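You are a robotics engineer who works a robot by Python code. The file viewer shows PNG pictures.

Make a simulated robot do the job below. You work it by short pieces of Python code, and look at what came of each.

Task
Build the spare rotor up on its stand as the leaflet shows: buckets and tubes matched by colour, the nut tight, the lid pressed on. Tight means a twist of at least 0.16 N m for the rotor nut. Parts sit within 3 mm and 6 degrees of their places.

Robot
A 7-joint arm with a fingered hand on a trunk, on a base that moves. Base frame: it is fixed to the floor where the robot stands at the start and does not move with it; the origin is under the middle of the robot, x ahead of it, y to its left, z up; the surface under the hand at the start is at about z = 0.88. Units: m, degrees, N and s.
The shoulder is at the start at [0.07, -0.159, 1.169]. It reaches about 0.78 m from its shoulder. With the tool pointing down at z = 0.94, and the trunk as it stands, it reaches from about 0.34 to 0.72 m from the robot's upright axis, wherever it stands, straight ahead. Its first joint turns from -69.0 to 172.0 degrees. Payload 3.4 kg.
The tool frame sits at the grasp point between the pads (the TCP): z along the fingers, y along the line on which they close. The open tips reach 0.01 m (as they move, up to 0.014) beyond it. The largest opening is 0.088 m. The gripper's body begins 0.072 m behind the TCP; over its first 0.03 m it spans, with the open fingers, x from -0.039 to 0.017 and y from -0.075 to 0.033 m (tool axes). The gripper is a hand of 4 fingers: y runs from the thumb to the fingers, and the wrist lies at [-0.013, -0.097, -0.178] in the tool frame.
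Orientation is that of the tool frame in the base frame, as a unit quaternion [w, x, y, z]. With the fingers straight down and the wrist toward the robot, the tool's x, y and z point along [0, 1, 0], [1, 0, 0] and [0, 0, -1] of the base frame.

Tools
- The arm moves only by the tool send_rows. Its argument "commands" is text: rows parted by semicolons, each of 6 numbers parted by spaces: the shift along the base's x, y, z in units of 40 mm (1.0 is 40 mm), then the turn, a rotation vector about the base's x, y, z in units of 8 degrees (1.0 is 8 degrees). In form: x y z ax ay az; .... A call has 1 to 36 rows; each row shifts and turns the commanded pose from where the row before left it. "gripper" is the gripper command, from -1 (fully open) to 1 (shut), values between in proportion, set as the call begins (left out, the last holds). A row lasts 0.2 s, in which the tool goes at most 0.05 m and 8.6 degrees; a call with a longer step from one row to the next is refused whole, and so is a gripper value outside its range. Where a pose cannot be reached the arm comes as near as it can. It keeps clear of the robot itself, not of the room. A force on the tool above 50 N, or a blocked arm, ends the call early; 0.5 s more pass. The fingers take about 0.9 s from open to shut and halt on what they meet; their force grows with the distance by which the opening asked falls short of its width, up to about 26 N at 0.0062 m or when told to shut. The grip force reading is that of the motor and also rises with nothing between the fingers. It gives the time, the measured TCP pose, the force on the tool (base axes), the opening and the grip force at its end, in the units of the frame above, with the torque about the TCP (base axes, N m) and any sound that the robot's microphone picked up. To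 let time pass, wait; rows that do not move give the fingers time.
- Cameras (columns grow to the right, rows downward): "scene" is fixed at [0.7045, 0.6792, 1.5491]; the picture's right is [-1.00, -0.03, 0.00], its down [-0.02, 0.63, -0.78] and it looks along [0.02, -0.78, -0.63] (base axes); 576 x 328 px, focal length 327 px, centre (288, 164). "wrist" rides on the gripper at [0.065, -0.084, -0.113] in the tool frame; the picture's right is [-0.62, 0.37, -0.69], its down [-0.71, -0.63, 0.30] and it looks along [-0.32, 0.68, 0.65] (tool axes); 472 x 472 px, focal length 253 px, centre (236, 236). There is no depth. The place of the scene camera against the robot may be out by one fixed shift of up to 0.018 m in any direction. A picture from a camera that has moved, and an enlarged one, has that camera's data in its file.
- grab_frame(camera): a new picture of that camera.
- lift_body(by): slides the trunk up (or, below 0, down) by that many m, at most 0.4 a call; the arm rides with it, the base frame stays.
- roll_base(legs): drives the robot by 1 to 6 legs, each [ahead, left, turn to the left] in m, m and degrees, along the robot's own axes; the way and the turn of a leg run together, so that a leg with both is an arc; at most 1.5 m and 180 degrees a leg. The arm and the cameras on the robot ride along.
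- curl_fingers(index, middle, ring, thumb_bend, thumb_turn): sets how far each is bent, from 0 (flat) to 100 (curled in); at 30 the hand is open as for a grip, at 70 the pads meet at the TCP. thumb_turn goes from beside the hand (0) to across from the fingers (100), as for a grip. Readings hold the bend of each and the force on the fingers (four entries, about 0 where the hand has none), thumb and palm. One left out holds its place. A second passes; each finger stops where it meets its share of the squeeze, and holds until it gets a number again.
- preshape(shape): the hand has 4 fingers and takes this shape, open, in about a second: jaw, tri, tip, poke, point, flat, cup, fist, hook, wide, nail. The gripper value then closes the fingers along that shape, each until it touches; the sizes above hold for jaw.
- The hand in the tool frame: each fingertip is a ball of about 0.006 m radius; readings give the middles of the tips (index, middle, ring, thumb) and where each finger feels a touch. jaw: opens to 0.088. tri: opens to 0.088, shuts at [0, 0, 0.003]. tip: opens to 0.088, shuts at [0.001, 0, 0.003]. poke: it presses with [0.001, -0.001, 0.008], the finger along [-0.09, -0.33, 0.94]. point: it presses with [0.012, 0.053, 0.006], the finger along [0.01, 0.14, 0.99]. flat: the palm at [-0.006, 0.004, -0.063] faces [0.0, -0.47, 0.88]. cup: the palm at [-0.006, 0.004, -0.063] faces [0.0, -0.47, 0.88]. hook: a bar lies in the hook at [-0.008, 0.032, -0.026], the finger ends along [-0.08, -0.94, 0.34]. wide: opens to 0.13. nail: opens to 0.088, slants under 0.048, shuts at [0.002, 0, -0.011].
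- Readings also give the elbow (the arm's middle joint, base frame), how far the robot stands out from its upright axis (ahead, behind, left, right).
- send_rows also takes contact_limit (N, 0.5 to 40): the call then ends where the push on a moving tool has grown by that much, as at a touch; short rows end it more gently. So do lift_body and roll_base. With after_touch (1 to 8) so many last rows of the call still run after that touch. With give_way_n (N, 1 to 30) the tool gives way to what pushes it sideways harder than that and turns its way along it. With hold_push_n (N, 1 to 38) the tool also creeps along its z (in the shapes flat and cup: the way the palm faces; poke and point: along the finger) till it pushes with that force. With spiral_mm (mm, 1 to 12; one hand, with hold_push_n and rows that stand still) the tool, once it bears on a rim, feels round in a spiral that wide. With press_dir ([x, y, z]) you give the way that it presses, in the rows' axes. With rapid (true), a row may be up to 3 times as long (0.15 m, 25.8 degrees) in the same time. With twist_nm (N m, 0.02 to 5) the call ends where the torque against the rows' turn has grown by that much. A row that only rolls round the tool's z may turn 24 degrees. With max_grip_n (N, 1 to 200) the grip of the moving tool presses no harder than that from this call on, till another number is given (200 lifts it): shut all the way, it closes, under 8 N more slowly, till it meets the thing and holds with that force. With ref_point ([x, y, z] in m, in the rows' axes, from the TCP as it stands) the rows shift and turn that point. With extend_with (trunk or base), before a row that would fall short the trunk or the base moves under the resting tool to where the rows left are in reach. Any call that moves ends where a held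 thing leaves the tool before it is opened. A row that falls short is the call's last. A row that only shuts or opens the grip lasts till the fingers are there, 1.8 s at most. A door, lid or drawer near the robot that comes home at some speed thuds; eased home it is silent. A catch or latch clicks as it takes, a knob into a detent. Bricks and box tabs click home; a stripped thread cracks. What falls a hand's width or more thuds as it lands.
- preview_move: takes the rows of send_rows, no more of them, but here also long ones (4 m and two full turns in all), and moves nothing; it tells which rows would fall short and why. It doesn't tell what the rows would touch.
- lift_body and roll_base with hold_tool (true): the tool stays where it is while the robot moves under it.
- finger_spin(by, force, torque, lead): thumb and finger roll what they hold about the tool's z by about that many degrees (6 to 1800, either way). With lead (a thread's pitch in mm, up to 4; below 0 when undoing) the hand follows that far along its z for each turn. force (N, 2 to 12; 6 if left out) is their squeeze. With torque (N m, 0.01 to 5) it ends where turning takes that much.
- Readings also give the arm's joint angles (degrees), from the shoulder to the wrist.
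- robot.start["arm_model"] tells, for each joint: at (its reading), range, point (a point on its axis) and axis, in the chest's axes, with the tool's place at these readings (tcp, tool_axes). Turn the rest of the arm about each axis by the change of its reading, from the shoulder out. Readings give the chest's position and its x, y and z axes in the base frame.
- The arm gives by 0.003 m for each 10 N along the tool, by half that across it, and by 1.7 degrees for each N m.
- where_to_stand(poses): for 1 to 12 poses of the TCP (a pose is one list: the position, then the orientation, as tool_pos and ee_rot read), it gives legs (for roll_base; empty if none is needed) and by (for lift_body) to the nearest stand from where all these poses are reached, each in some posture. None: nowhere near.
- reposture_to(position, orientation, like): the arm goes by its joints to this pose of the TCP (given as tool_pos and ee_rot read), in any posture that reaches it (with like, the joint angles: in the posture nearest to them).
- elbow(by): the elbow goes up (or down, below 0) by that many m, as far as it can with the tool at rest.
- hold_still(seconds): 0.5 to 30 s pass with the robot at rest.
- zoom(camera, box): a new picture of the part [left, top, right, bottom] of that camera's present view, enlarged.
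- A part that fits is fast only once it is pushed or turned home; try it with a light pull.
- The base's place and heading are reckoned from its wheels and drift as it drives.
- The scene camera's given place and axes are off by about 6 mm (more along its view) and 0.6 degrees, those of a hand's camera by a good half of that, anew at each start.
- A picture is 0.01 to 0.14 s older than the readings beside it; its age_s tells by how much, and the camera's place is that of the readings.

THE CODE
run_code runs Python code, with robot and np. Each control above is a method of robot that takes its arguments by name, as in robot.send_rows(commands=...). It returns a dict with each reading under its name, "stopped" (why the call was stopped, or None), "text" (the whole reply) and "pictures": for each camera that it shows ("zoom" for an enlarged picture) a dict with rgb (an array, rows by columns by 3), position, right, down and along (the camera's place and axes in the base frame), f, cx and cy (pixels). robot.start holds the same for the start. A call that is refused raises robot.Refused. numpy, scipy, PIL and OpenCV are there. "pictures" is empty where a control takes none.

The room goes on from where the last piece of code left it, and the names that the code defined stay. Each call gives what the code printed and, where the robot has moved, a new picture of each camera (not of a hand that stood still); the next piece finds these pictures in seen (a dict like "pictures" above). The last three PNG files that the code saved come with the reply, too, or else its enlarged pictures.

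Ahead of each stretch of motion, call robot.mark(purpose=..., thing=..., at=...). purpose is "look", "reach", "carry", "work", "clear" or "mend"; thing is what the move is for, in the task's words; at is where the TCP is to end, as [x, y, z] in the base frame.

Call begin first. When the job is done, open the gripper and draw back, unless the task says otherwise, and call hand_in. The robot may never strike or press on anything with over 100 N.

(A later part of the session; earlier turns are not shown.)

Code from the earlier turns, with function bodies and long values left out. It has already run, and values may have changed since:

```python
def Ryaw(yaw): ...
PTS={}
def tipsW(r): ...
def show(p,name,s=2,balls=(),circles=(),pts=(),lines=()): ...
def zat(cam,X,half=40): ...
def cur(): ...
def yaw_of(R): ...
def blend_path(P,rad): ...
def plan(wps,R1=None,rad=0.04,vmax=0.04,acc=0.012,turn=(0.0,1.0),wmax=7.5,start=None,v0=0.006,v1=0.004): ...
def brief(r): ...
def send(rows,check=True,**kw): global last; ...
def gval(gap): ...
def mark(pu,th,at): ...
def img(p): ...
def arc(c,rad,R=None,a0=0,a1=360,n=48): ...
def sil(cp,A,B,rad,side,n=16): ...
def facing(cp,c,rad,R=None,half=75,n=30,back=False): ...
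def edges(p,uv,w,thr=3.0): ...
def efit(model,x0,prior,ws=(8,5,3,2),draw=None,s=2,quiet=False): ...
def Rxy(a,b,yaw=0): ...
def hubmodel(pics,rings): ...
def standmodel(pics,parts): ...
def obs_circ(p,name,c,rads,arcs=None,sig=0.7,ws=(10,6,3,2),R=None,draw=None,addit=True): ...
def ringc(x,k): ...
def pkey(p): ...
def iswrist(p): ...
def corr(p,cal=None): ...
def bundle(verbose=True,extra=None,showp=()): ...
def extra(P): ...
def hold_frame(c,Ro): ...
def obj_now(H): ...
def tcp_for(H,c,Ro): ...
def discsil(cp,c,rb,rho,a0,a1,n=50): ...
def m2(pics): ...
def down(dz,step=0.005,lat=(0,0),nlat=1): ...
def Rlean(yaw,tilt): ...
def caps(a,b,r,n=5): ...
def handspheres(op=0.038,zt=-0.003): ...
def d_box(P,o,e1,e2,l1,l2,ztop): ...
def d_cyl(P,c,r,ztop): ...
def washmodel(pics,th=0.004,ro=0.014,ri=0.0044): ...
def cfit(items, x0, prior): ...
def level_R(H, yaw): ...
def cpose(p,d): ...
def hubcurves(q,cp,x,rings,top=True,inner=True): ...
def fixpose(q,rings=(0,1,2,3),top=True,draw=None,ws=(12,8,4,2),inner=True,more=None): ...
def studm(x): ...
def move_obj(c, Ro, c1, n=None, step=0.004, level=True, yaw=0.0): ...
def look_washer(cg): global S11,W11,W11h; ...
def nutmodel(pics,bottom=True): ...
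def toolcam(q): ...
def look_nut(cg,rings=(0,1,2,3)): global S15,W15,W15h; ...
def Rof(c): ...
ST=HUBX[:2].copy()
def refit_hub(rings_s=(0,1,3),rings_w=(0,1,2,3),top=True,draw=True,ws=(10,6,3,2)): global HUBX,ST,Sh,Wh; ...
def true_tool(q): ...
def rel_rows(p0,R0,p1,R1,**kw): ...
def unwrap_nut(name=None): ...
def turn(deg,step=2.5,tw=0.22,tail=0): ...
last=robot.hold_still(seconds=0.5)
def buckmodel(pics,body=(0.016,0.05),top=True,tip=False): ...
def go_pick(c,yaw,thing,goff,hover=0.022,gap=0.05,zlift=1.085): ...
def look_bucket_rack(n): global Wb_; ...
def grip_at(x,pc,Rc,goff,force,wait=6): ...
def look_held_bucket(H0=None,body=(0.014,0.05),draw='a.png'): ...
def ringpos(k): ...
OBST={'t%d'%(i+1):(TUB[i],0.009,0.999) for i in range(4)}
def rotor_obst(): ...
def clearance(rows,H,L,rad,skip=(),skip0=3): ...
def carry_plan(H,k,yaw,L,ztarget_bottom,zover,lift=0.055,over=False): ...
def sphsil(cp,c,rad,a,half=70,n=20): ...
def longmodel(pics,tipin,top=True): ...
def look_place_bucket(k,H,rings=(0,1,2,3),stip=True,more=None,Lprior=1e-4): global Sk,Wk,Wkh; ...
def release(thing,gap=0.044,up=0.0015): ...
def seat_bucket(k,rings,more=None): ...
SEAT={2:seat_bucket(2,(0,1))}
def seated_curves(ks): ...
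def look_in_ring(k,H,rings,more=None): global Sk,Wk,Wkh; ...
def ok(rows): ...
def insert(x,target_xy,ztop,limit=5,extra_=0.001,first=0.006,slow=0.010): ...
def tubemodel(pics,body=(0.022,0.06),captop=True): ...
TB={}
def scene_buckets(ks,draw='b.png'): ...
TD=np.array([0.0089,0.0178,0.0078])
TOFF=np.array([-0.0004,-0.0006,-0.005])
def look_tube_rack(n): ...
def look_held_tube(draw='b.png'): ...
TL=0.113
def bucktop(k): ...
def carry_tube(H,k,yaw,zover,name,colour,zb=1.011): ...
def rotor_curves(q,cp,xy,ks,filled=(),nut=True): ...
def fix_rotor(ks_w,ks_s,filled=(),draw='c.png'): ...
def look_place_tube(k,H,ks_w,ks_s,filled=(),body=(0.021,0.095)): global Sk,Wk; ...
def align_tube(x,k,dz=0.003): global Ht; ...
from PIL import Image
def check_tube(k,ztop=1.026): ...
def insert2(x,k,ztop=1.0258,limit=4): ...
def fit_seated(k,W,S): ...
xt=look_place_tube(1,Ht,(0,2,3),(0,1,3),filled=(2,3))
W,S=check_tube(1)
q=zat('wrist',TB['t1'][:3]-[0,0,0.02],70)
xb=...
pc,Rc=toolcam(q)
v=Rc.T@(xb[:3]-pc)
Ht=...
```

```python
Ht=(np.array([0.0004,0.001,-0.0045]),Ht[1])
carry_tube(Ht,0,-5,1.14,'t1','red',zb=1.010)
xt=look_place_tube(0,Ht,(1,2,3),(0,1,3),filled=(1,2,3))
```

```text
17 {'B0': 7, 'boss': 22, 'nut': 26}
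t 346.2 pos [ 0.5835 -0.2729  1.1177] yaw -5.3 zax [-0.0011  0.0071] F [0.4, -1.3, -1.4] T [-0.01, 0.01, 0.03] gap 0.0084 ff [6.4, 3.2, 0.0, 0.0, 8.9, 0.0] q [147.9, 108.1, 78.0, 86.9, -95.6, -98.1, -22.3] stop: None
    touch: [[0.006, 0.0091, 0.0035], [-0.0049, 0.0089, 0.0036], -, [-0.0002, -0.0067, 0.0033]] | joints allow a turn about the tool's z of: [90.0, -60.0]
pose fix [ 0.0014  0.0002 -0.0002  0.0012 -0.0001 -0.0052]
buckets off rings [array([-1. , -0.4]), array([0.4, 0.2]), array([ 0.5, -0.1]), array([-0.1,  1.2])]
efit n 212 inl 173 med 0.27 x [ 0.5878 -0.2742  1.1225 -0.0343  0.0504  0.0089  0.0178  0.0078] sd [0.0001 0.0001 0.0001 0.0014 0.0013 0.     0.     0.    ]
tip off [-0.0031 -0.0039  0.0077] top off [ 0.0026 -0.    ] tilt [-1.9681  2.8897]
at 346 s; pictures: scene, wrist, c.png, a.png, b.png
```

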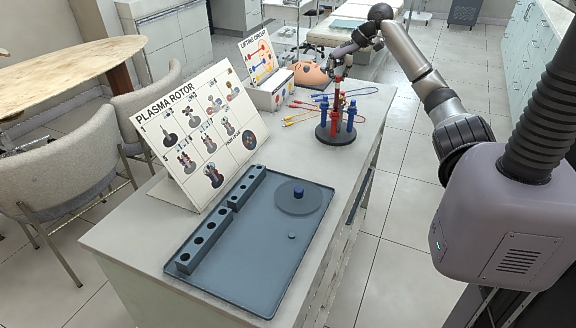

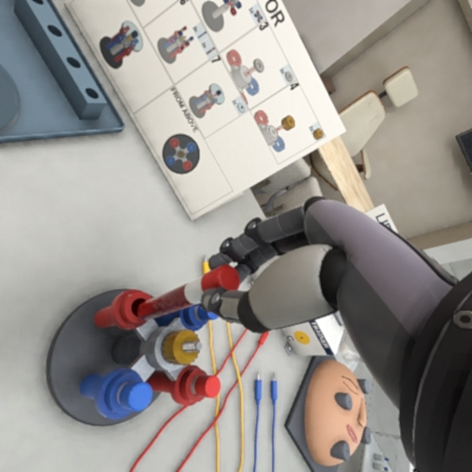

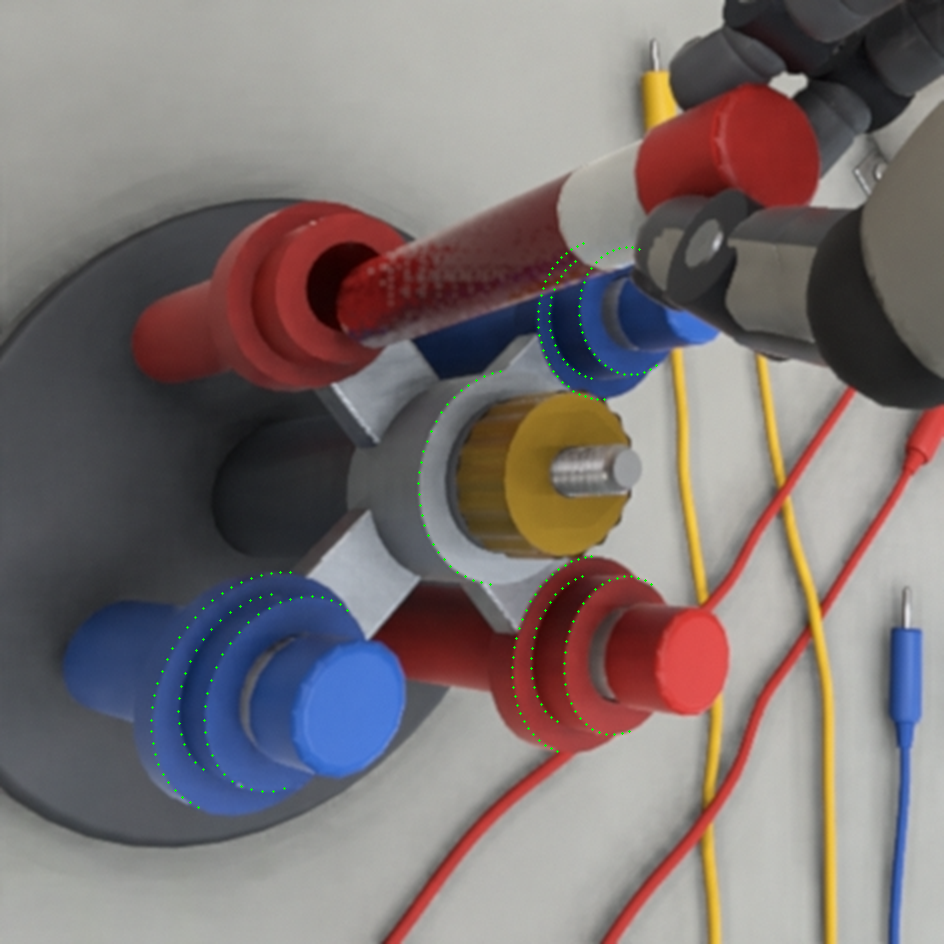

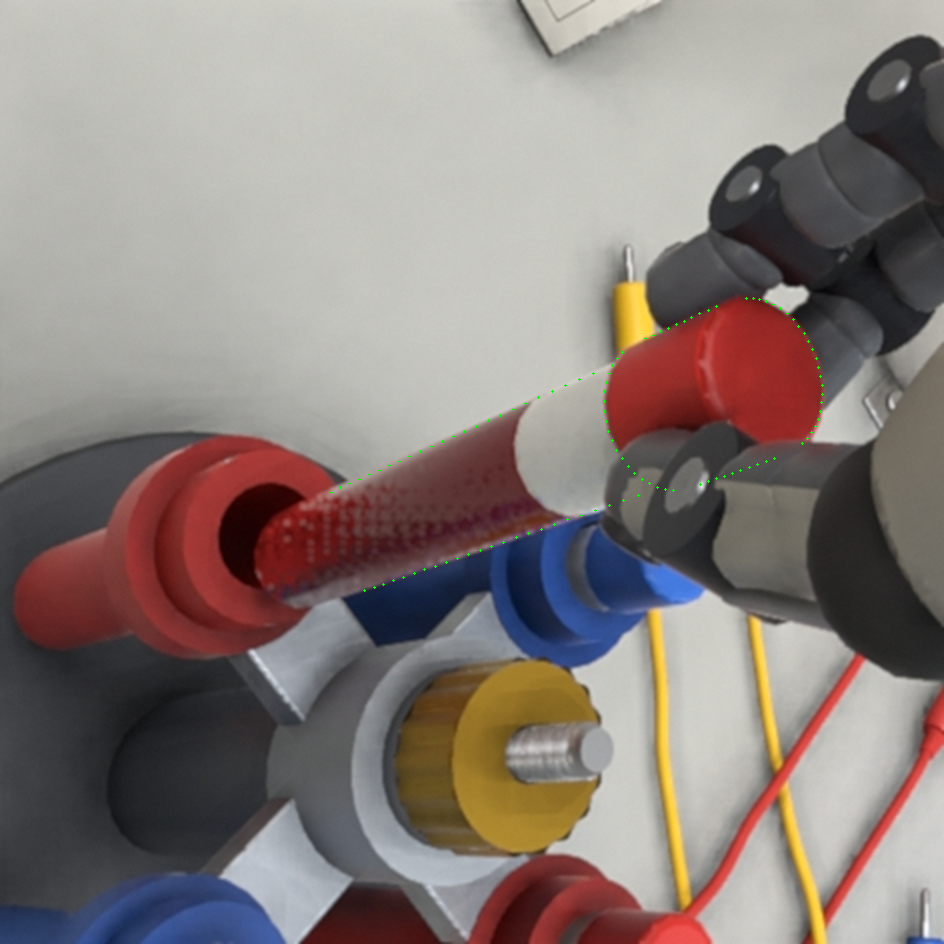

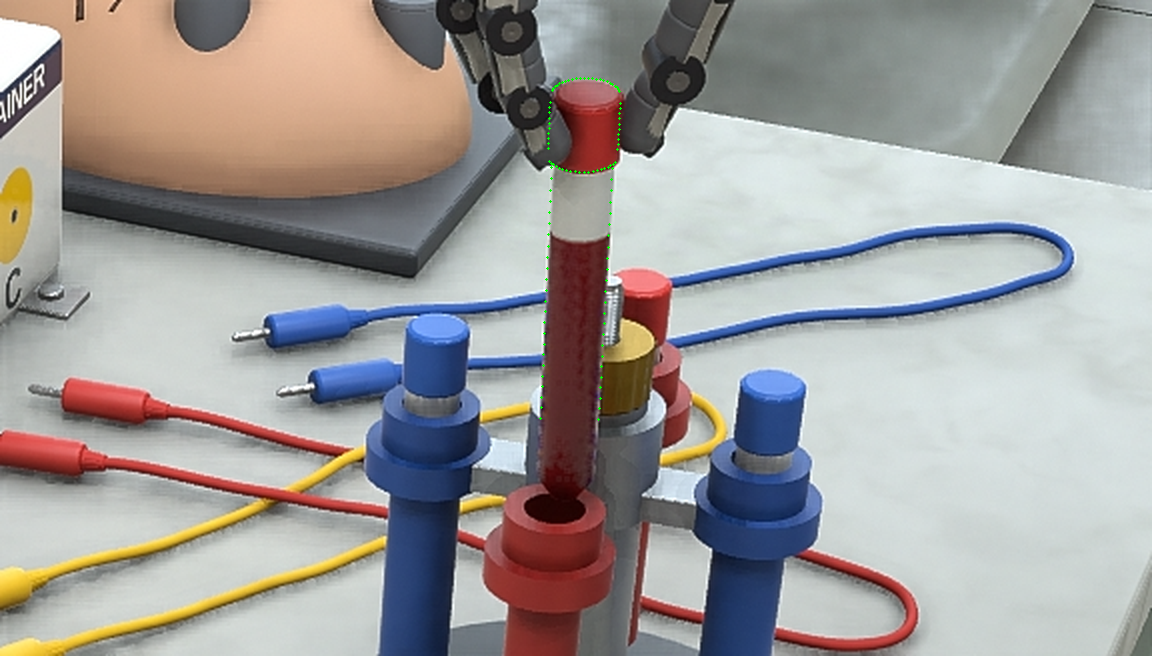

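```python
mark('carry','red tube',np.r_[bucktop(0)[:2],1.022])
zt=insert2(xt,0,ztop=1.0262)
W,S=check_tube(0)
```

```text
t 351.1 pos [ 0.5825 -0.274   1.0213] yaw -5.4 zax [0.0484 0.0359] F [0.1, 0.1, 1.4] T [0.04, 0.01, 0.05] gap 0.009 ff [7.7, 4.4, 0.0, 0.0, 9.6, 0.1] q [144.9, 120.5, 70.6, 91.6, -95.2, -85.5, -27.5] stop: None
    touch: [[0.0045, 0.0089, 0.0041], [-0.0056, 0.0105, 0.0028], -, [-0.0005, -0.0067, 0.003]] | joints allow a turn about the tool's z of: [120.0, -100.0]
top now about 1.0261409264861487 aim 1.0262
at 351 s; pictures: scene, wrist, a.png, b.png
```

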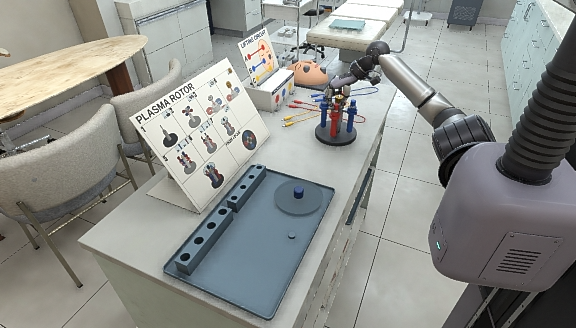

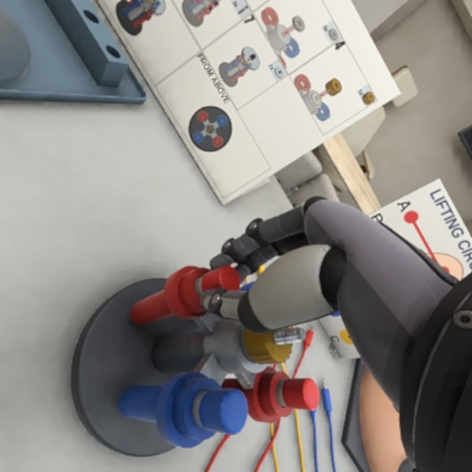

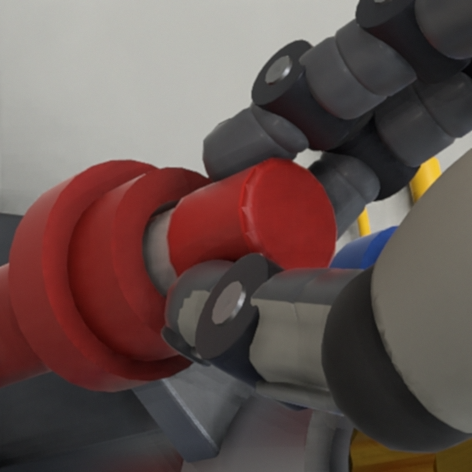

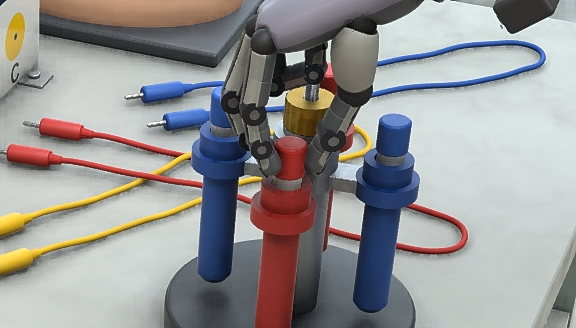

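```python
release('red tube',gap=0.036,up=0.0)
OBST['T0']=(np.r_[bucktop(0)[:2],1.026],0.009,1.027)
W,S=check_tube(0)
Image.fromarray(W['rgb']).save('a.png')
q=zat('scene',PTS['knob']-[0,0,0.015],27.4); Image.fromarray(q['rgb']).resize((1152,656),Image.LANCZOS).save('b.png')
q=zat('wrist',np.array([0.86,-0.15,0.96]),60)
q=robot.zoom(camera='wrist',box=[200,25,280,105])['pictures']['zoom']; Image.fromarray(q['rgb']).resize((944,944),Image.LANCZOS).save('c.png')
```

```text
t 352.7 pos [ 0.5824 -0.2745  1.0203] yaw -5.4 zax [0.0484 0.0359] F [0.3, 0.2, -0.5] T [0.01, 0.02, -0.01] gap 0.036 ff [0.0, 0.0, 0.1, 0.0, 0.1, 0.1] q [144.9, 120.5, 70.5, 91.6, -95.2, -85.5, -27.5] stop: None
    mean force: [0.09, 0.03, 0.46] | joints allow a turn about the tool's z of: [120.0, -100.0]
at 353 s; pictures: scene, wrist, a.png, b.png, c.png
```

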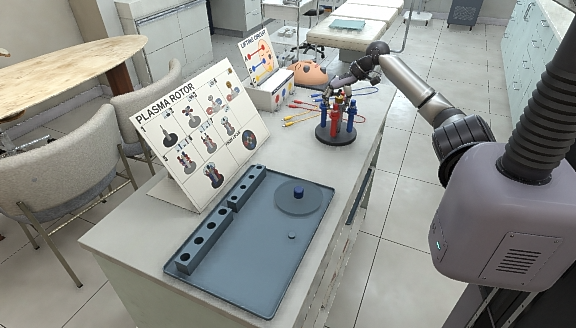

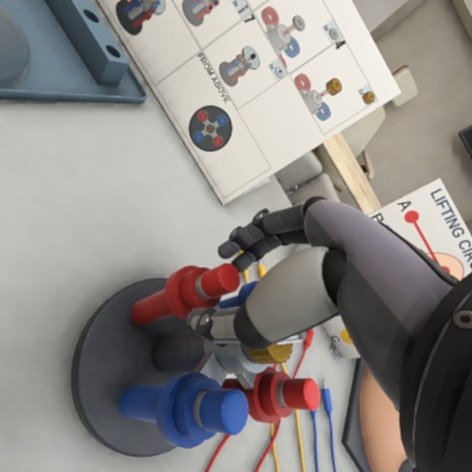

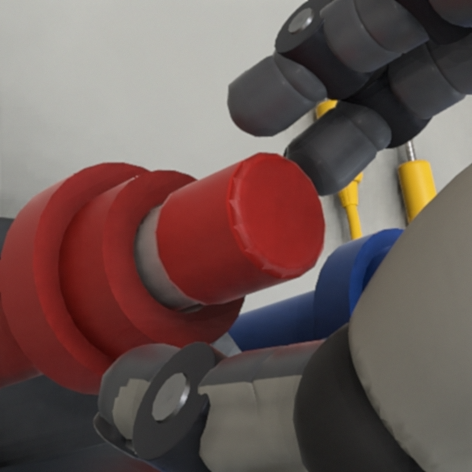

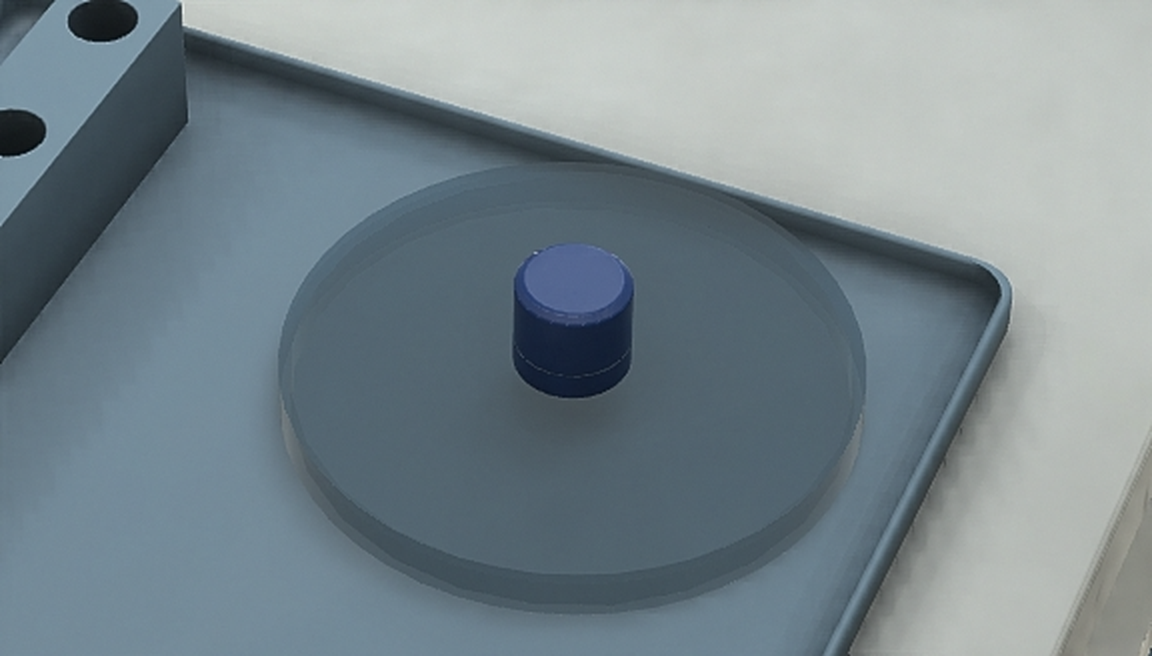

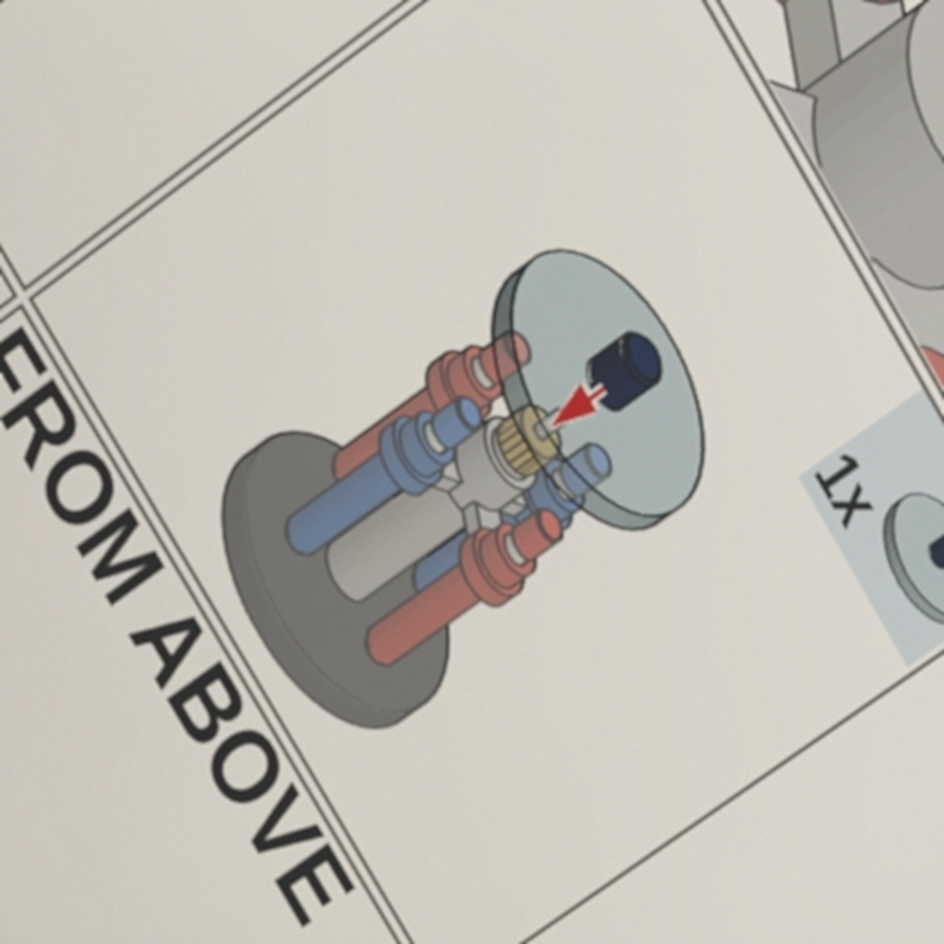

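```python
def lidmodel(pics,parts='all'):
    cps=[corr(q) for q in pics]
    def m(x):
        c=x[:3]; R=Rxy(x[3],x[4]); a=R[:,2]; rk,rt,hk,rd,hd,hs=x[5:11]; out=[]
        for q,cp in zip(pics,cps):
            out+=[(q,cp,arc(c,rt,R))] if parts=='all' else []
            out+=[(q,cp,sil(cp,c-a*0.004,c-a*(hk-0.002),rk,sd,10)) for sd in (1,-1)]
            out+=[(q,cp,facing(cp,c-a*hk,rk,R,half=75,n=24))]
            out+=[(q,cp,arc(c-a*hd,rd,R,n=120))]
            out+=[(q,cp,facing(cp,c-a*hs,rd,R,half=70,n=40))]
        return out
    return m
```

```text
(c, rad, R=None, a0=0, a1=360, n=48)
at 353 s; pictures: none, as the robot has not moved
```

```python
SL=zat('scene',PTS['knob']-[0,0,0.015],27.4)
base=lidmodel([SL])
def full(y): return np.r_[y[0],y[1],0.8836+y[7],0,0,y[2:8]]
y=efit(lambda y:base(full(y)),[0.700,0.0165,0.014,0.0115,0.027,0.070,0.024,0.036],[.003,.003,.002,.002,.004,.003,.004,.004],ws=(10,6,4,2),draw=[(SL,'a.png')])
LID=full(y); print(LID)
```

```text
efit n 248 inl 234 med 0.12 x [0.7007 0.018  0.0138 0.0116 0.0252 0.0687 0.025  0.0381] sd [0.     0.0001 0.0001 0.0001 0.0001 0.     0.0001 0.0001]
[0.7007 0.018  0.9217 0.     0.     0.0138 0.0116 0.0252 0.0687 0.025  0.0381]
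at 353 s; pictures: a.png
```

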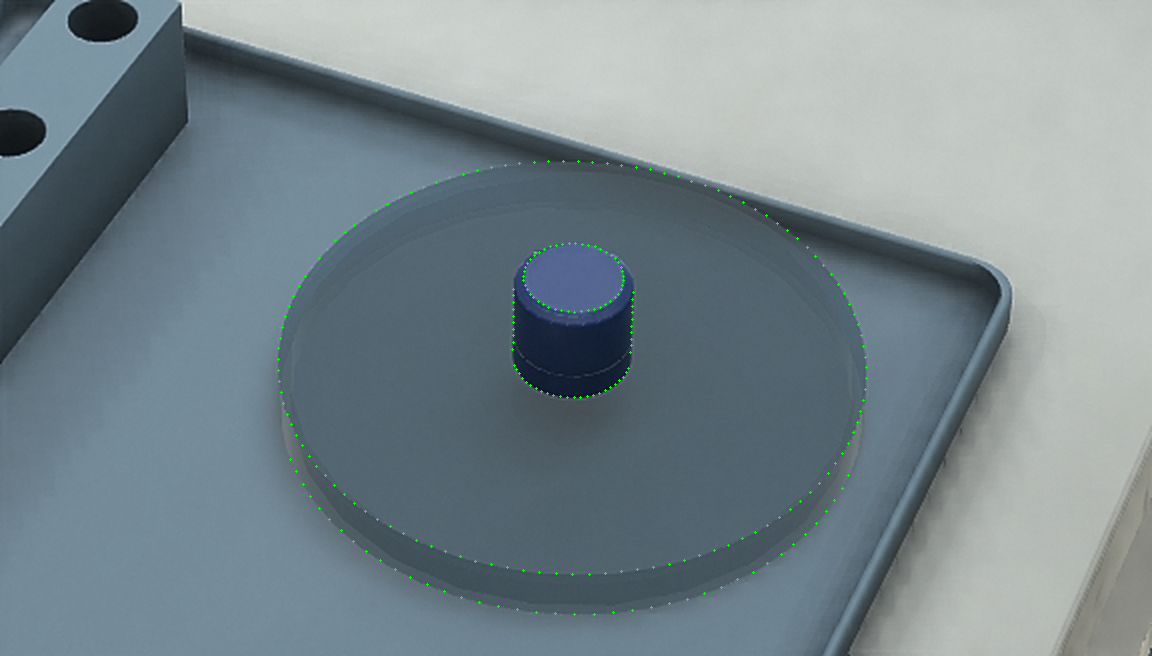

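```python
LOFF=np.array([-0.0002,-0.0003,-0.009])
p,R=cur(); Rg=Ryaw(0); t=np.array([0.7003,0.0172,0.921])-Rg@LOFF
mark('reach','lid',t)
wps=[[p[0],p[1]+0.002,1.085],np.r_[t[0]-0.015,t[1]-0.04,1.02],t+[0,0,0.026]]
rows=plan(wps,Rg,rad=[(0.03,0.05),(0.1,0.06)],turn=(1.04,0.85),vmax=0.044,acc=0.011)
send(rows,gripper=gval(0.048)); print(last['elbow'])
WL=zat('wrist',LID[:3]-[0,0,0.02],130); SL=zat('scene',PTS['knob']-[0,0,0.015],27.4)
xl=efit(lidmodel([WL]),LID,[.002]*3+[.002,.002]+[.0002,.0002,.0003,.0002,.0003,.0003],ws=(12,8,4,2),draw=[(WL,'a.png')])
pc,Rc=toolcam(WL); print('in tool',Rc.T@(xl[:3]-pc))
```

```text
t 355.8 pos [0.7015 0.0188 0.938 ] yaw 0.2 zax [-0.      0.0028] F [-0.6, 0.5, 0.1] T [0.01, 0.01, 0.01] gap 0.0479 ff [0.0, 0.0, 0.1, 0.1, 0.0, 0.0] q [133.6, 97.4, 37.0, 135.7, -123.7, -57.1, 41.2] stop: None
    joints allow a turn about the tool's z of: [250.0, -210.0]
[0.3466, -0.1314, 1.1337]
efit n 213 inl 200 med 0.11 x [ 0.7009  0.017   0.9178 -0.0009  0.0056  0.0137  0.0135  0.023   0.0687  0.0227  0.0356] sd [0.0002 0.0002 0.0004 0.0011 0.0012 0.0001 0.0001 0.0002 0.0002 0.0001 0.0003]
in tool [-0.0022 -0.0008  0.0187]
at 356 s; pictures: scene, wrist, a.png
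```

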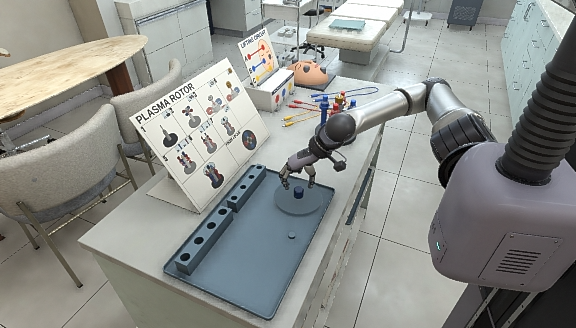

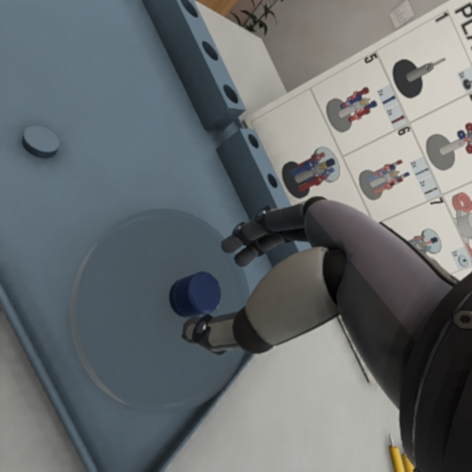

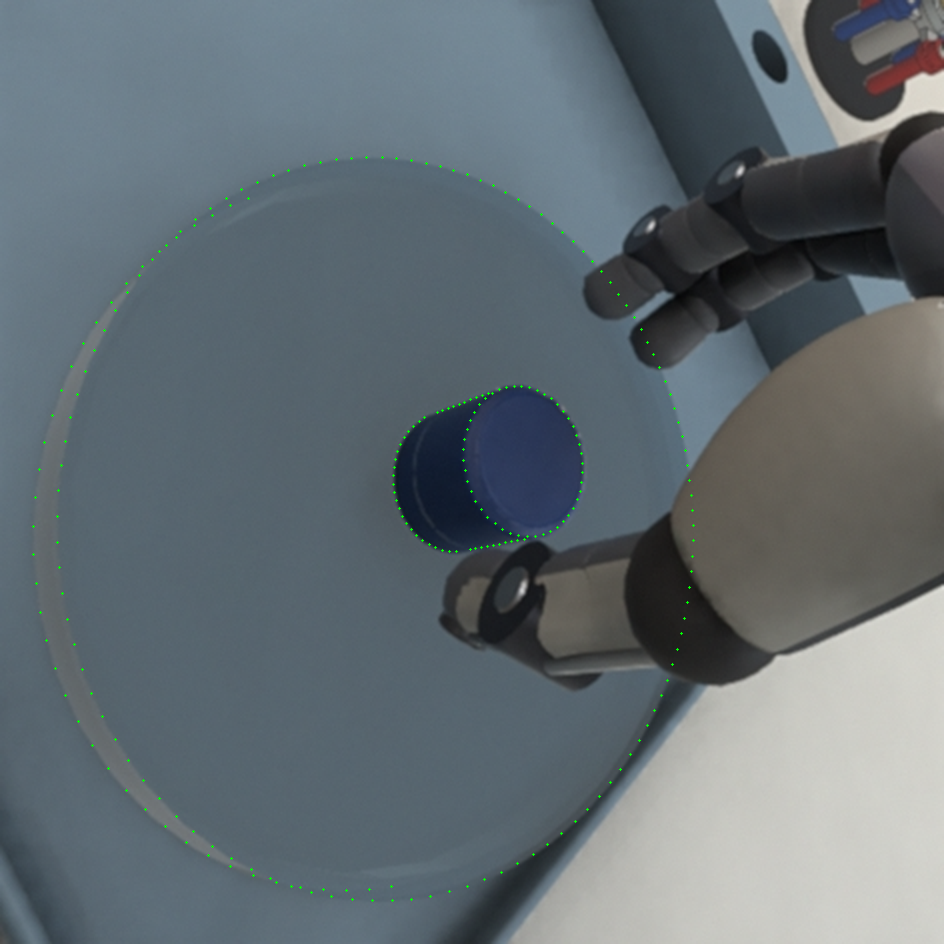

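```python
xg=xl.copy(); xg[2]+=0.0023
grip_at(xg,pc,Rc,LOFF,16,wait=6)
LD=np.array([0.0137,0.0135,0.0230,0.0687,0.0227,0.0356])   # dims measured from the chamfer's lower edge
def lid2(pics,top=True):
    cps=[corr(q) for q in pics]
    def m(x):
        c=x[:3]; R=Rxy(x[3],x[4]); a=R[:,2]; rk,rt,hk,rd,hd,hs=LD; out=[]
        for q,cp in zip(pics,cps):
            if iswrist(q): out+=[(q,cp,facing(cp,c,rt,R,half=60,n=20))]
            out+=[(q,cp,sil(cp,c-a*0.002,c-a*(hk-0.002),rk,sd,10)) for sd in (1,-1)]
            out+=[(q,cp,facing(cp,c-a*hk,rk,R,half=75,n=24))]
            out+=[(q,cp,arc(c-a*hd,rd,R,n=120))]
            out+=[(q,cp,facing(cp,c-a*hs,rd,R,half=60,n=30))]
        return out
    return m
WL=zat('wrist',LID[:3]-[0,0,0.02],140)
xh=efit(lid2([WL]),xl[:5],[.002]*3+[.01,.01],ws=(10,6,4,2),draw=[(WL,'a.png')])
pc,Rc=toolcam(WL); Hl=(Rc.T@(xh[:3]-pc),Rc.T@Rxy(xh[3],xh[4])); print('in tool',Hl[0],Hl[1][:,2])
```

```text
t 356.8 pos [0.7001 0.0152 0.9125] yaw 0.2 zax [-0.      0.0028] F [-0.6, -0.5, -0.3] T [0.02, -0.02, -0.01] gap 0.0479 ff [0.1, 0.1, 0.0, 0.1, 0.0, 0.0] q [131.4, 96.4, 33.4, 134.2, -128.5, -52.6, 43.5] stop: None
    joints allow a turn about the tool's z of: [120.0, -210.0]
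t 359.0 pos [0.7001 0.0153 0.9123] yaw 0.2 zax [-0.      0.0028] F [0.3, 0.6, -0.1] T [-0.01, -0.03, -0.01] gap 0.0194 ff [8.1, 5.8, 0.0, 0.0, 14.3, 0.0] q [131.4, 96.4, 33.3, 134.2, -128.5, -52.5, 43.6] stop: None
    mean force: [0.22, 0.15, 0.08] | touch: [[0.0074, 0.0122, 0.0028], [-0.0067, 0.0132, 0.0029], -, [-0.002, -0.0136, 0.0024]] | joints allow a turn about the tool's z of: [120.0, -210.0]
[[0.0076, 0.0148, 0.0024], [-0.0084, 0.0166, 0.0033], [-0.0209, -0.0053, -0.0529], [-0.0006, -0.0168, 0.0022]] 16.1
efit n 158 inl 137 med 0.17 x [0.7009 0.0166 0.9184 0.0001 0.0081] sd [0.     0.     0.0001 0.0012 0.0011]
in tool [-0.0003  0.0003 -0.0069] [ 0.0057  0.007  -1.    ]
at 359 s; pictures: scene, wrist, a.png
```

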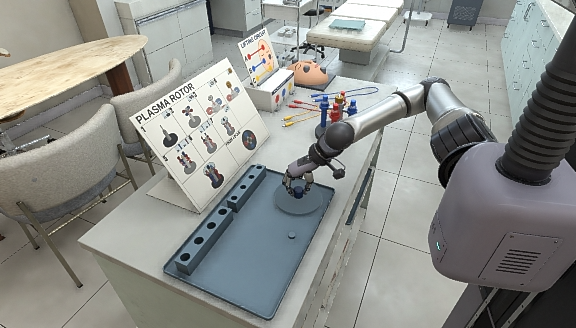

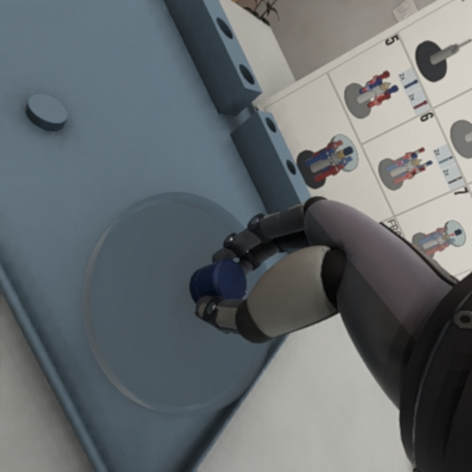

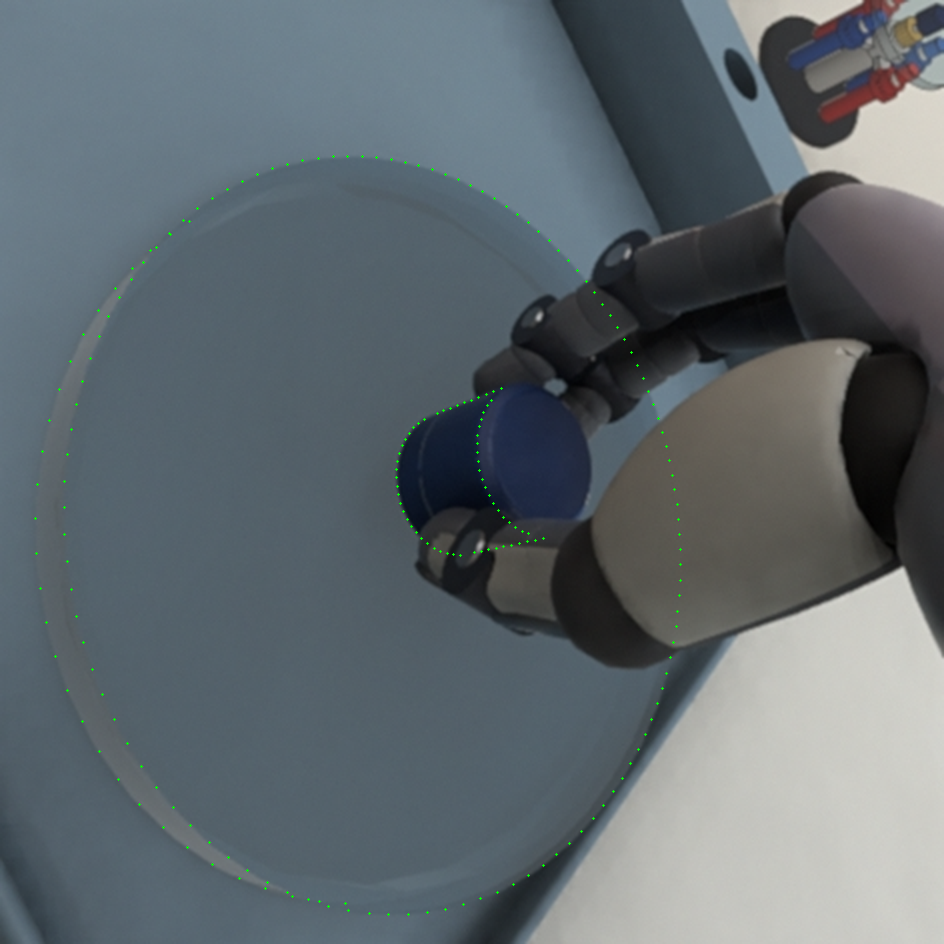

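```python
p,R=cur(); Rt=level_R(Hl,2)
pt=np.r_[ST,1.048+0.006+0.0257]-Rt@Hl[0]+np.array([0,0,0.001])
wps=[p+[0,0,0.10],np.r_[0.5*(p[:2]+pt[:2])+[0.0,0.01],1.105],np.r_[pt[:2],1.105],pt]
rows=plan(wps,Rt,rad=[(0.07,0.08),(0.10,0.08),(0.05,0.025)],turn=(0.2,0.8),vmax=0.036,acc=0.007,v0=0.005,v1=0.003)
P=p+np.cumsum(rows[:,:3],0)*0.04
for x_ in P: print(np.round(x_,3),'edge to axis',round(np.linalg.norm(x_[:2]-ST)-0.069,3),'skirt z',round(x_[2]-0.0287,3))
print(ok(rows))
```

```text
[0.7   0.015 0.92 ] edge to axis 0.29 skirt z 0.892
[0.7   0.015 0.935] edge to axis 0.29 skirt z 0.907
[0.7   0.015 0.957] edge to axis 0.289 skirt z 0.928
[0.697 0.009 0.984] edge to axis 0.283 skirt z 0.955
[ 0.691 -0.007  1.013] edge to axis 0.266 skirt z 0.984
[ 0.681 -0.03   1.037] edge to axis 0.241 skirt z 1.009
[ 0.67  -0.058  1.055] edge to axis 0.211 skirt z 1.027
[ 0.658 -0.086  1.071] edge to axis 0.18 skirt z 1.043
[ 0.646 -0.116  1.085] edge to axis 0.147 skirt z 1.056
[ 0.634 -0.147  1.095] edge to axis 0.114 skirt z 1.067
[ 0.622 -0.179  1.102] edge to axis 0.08 skirt z 1.073
[ 0.609 -0.212  1.105] edge to axis 0.045 skirt z 1.076
[ 0.597 -0.245  1.105] edge to axis 0.01 skirt z 1.076
[ 0.586 -0.276  1.105] edge to axis -0.023 skirt z 1.076
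[ 0.577 -0.3    1.102] edge to axis -0.048 skirt z 1.073
[ 0.572 -0.315  1.092] edge to axis -0.065 skirt z 1.063
[ 0.57  -0.319  1.08 ] edge to axis -0.069 skirt z 1.051
[ 0.57  -0.319  1.074] edge to axis -0.069 skirt z 1.045
ok
at 359 s; pictures: scene, wrist
```

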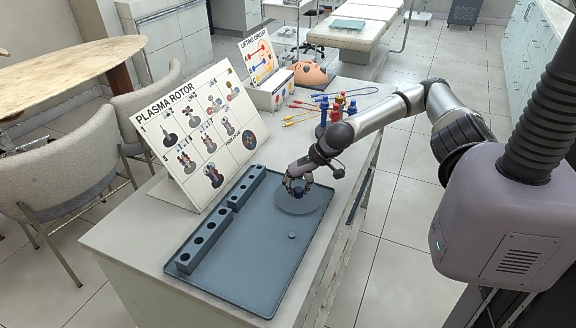

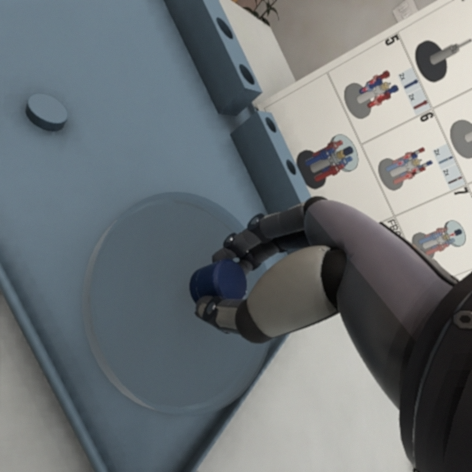

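```python
pt[2]=1.078
wps=[p+[0,0,0.10],np.r_[0.5*(p[:2]+pt[:2])+[0.0,0.01],1.105],np.r_[pt[:2],1.105],pt]
rows=plan(wps,Rt,rad=[(0.07,0.08),(0.10,0.08),(0.05,0.022)],turn=(0.2,0.8),vmax=0.036,acc=0.007,v0=0.005,v1=0.003)
mark('carry','lid',np.r_[pt[:2],1.058]); send(rows); OBST.pop('knob',None)
c,Ro=obj_now(Hl)
WL=zat('wrist',c-[0,0,0.035],150); SL=zat('scene',c-[0,0,0.04],27.4)
Image.fromarray(WL['rgb']).resize((944,944),Image.LANCZOS).save('a.png'); Image.fromarray(SL['rgb']).resize((1152,656),Image.LANCZOS).save('b.png')
```

```text
t 363.1 pos [ 0.5705 -0.3182  1.0786] yaw 1.9 zax [0.0069 0.0072] F [0.5, -0.5, -1.3] T [-0.01, 0.04, 0.01] gap 0.0193 ff [8.9, 6.6, 0.0, 0.0, 14.5, 0.0] q [146.5, 107.2, 74.7, 72.6, -91.8, -94.7, -40.8] stop: None
    touch: [[0.0056, 0.0126, 0.0027], [-0.0054, 0.0127, 0.0034], -, [-0.0017, -0.0128, 0.0022]] | joints allow a turn about the tool's z of: [120.0, -50.0]
at 363 s; pictures: scene, wrist, a.png, b.png
```

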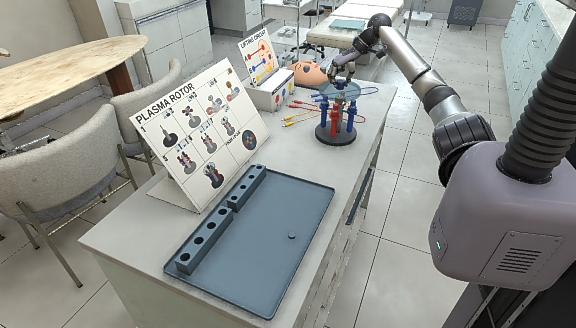

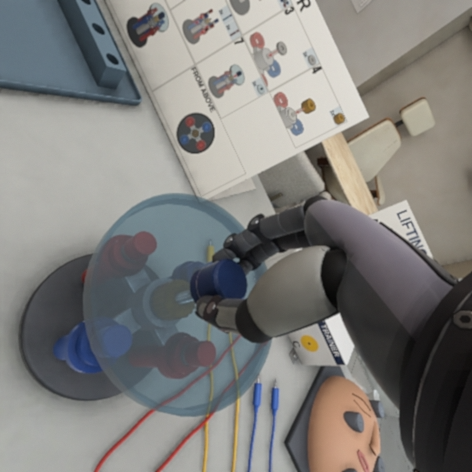

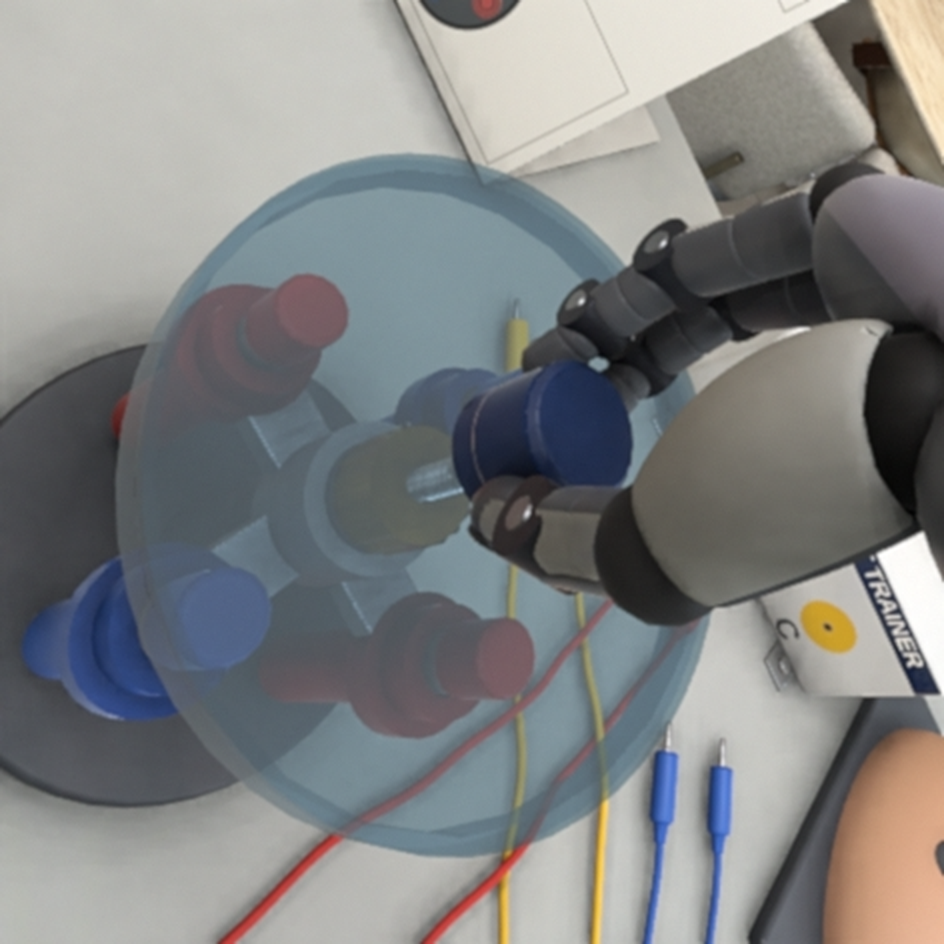

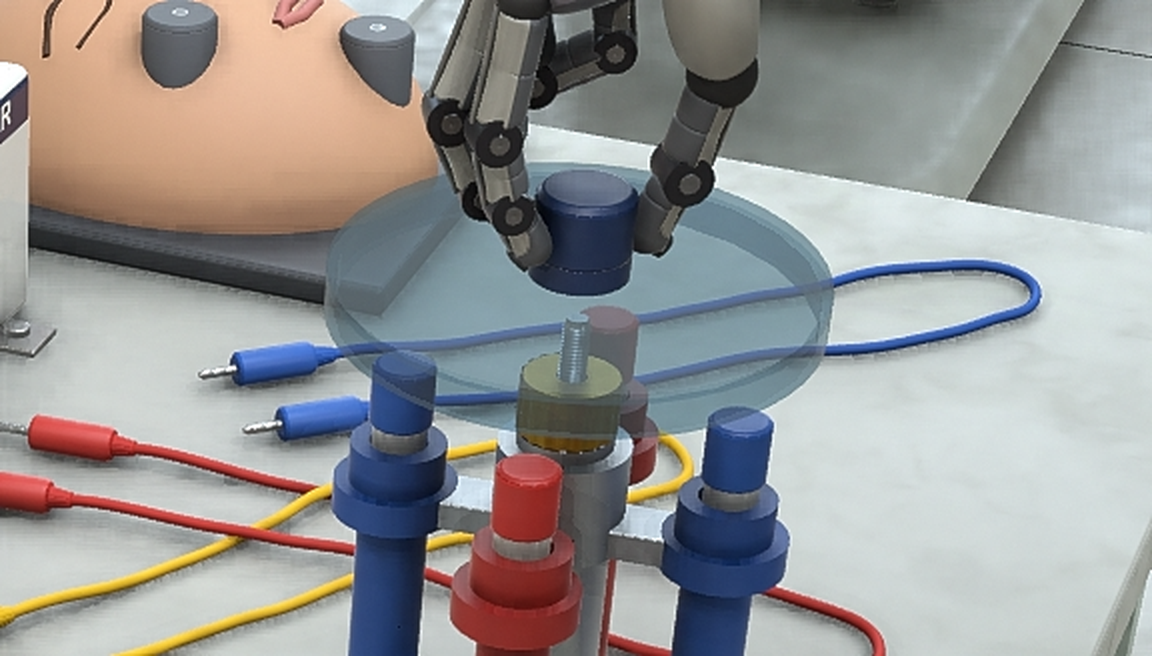

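```python
def lid_and_rotor(WL,SL,x0,stud_top=True,zs=(1.033,1.046),draw=True):
    cs=corr(SL)
    def m(x):
        cw=cpose(WL,x[5:11]); st=x[11:13]; out=[]
        c=x[:3]; R=Rxy(x[3],x[4]); a=R[:,2]; rk,rt,hk,rd,hd,hs=LD
        for q,cp in ((WL,cw),(SL,cs)):
            if q is WL: out+=[(q,cp,facing(cp,c,rt,R,half=60,n=20))]
            out+=[(q,cp,sil(cp,c-a*0.002,c-a*(hk-0.002),rk,sd,10)) for sd in (1,-1)]
            out+=[(q,cp,facing(cp,c-a*hk,rk,R,half=75,n=24))]
            out+=[(q,cp,facing(cp,c-a*hd,rd,R,half=85,n=70,back=True))]
            out+=[(q,cp,facing(cp,c-a*hs,rd,R,half=70,n=60))]
            out+=[(q,cp,sil(cp,np.r_[st,1.016],np.r_[st,1.029],x[13],sd,12)) for sd in (1,-1)]
            out+=[(q,cp,facing(cp,np.r_[st,1.0305],x[13],half=80,n=24))]
            out+=[(q,cp,facing(cp,np.r_[st,1.0102],0.0191,half=80,n=24))]
            if zs: out+=[(q,cp,sil(cp,np.r_[st,zs[0]],np.r_[st,zs[1] if q is SL else min(zs[1],1.04)],x[14],sd,10)) for sd in (1,-1)]
        xy={k:x[15+2*k:17+2*k] for k in range(4)}
        out+=rotor_curves(WL,cw,xy,(0,1,2),(0,1,2,3),nut=False)+rotor_curves(SL,cs,xy,(0,1,3),(0,1,2,3),nut=False)
        return out
    X0=np.r_[x0,np.zeros(6),ST,0.0138,0.004,np.ravel([SEAT[k][:2] for k in range(4)])]
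    x=efit(m,X0,[.002]*3+[.02,.02]+[.001]*3+[.002]*3+[.0005]*2+[.0002,.0002]+[.0003]*8,ws=(8,5,3,2),draw=[(WL,'a.png'),(SL,'b.png')] if draw else None,quiet=True)
    a=Rxy(x[3],x[4])[:,2]; hole=x[:3]-a*0.0257
    print('lid',x[:5],'tilt deg',np.degrees(x[3:5]),'\nposefix',x[5:11],'\nstud',x[11:13],x[11:13]-ST,'r',x[13:15],'\nhole',hole,'hole-stud mm',(hole[:2]-x[11:13])*1e3)
    return x
a=Ro[:,2]
XL=lid_and_rotor(WL,SL,np.r_[c,-a[1],a[0]])
```

```text
lid [ 0.5715 -0.3183  1.0844 -0.0201  0.0039] tilt deg [-1.1512  0.2246] 
posefix [-0.0001  0.0002 -0.0012 -0.0039  0.0013 -0.0072] 
stud [ 0.5703 -0.3194] [-0.0002 -0.0002] r [0.0143 0.004 ] 
hole [ 0.5714 -0.3188  1.0587] hole-stud mm [1.1811 0.5483]
at 363 s; pictures: a.png, b.png
```

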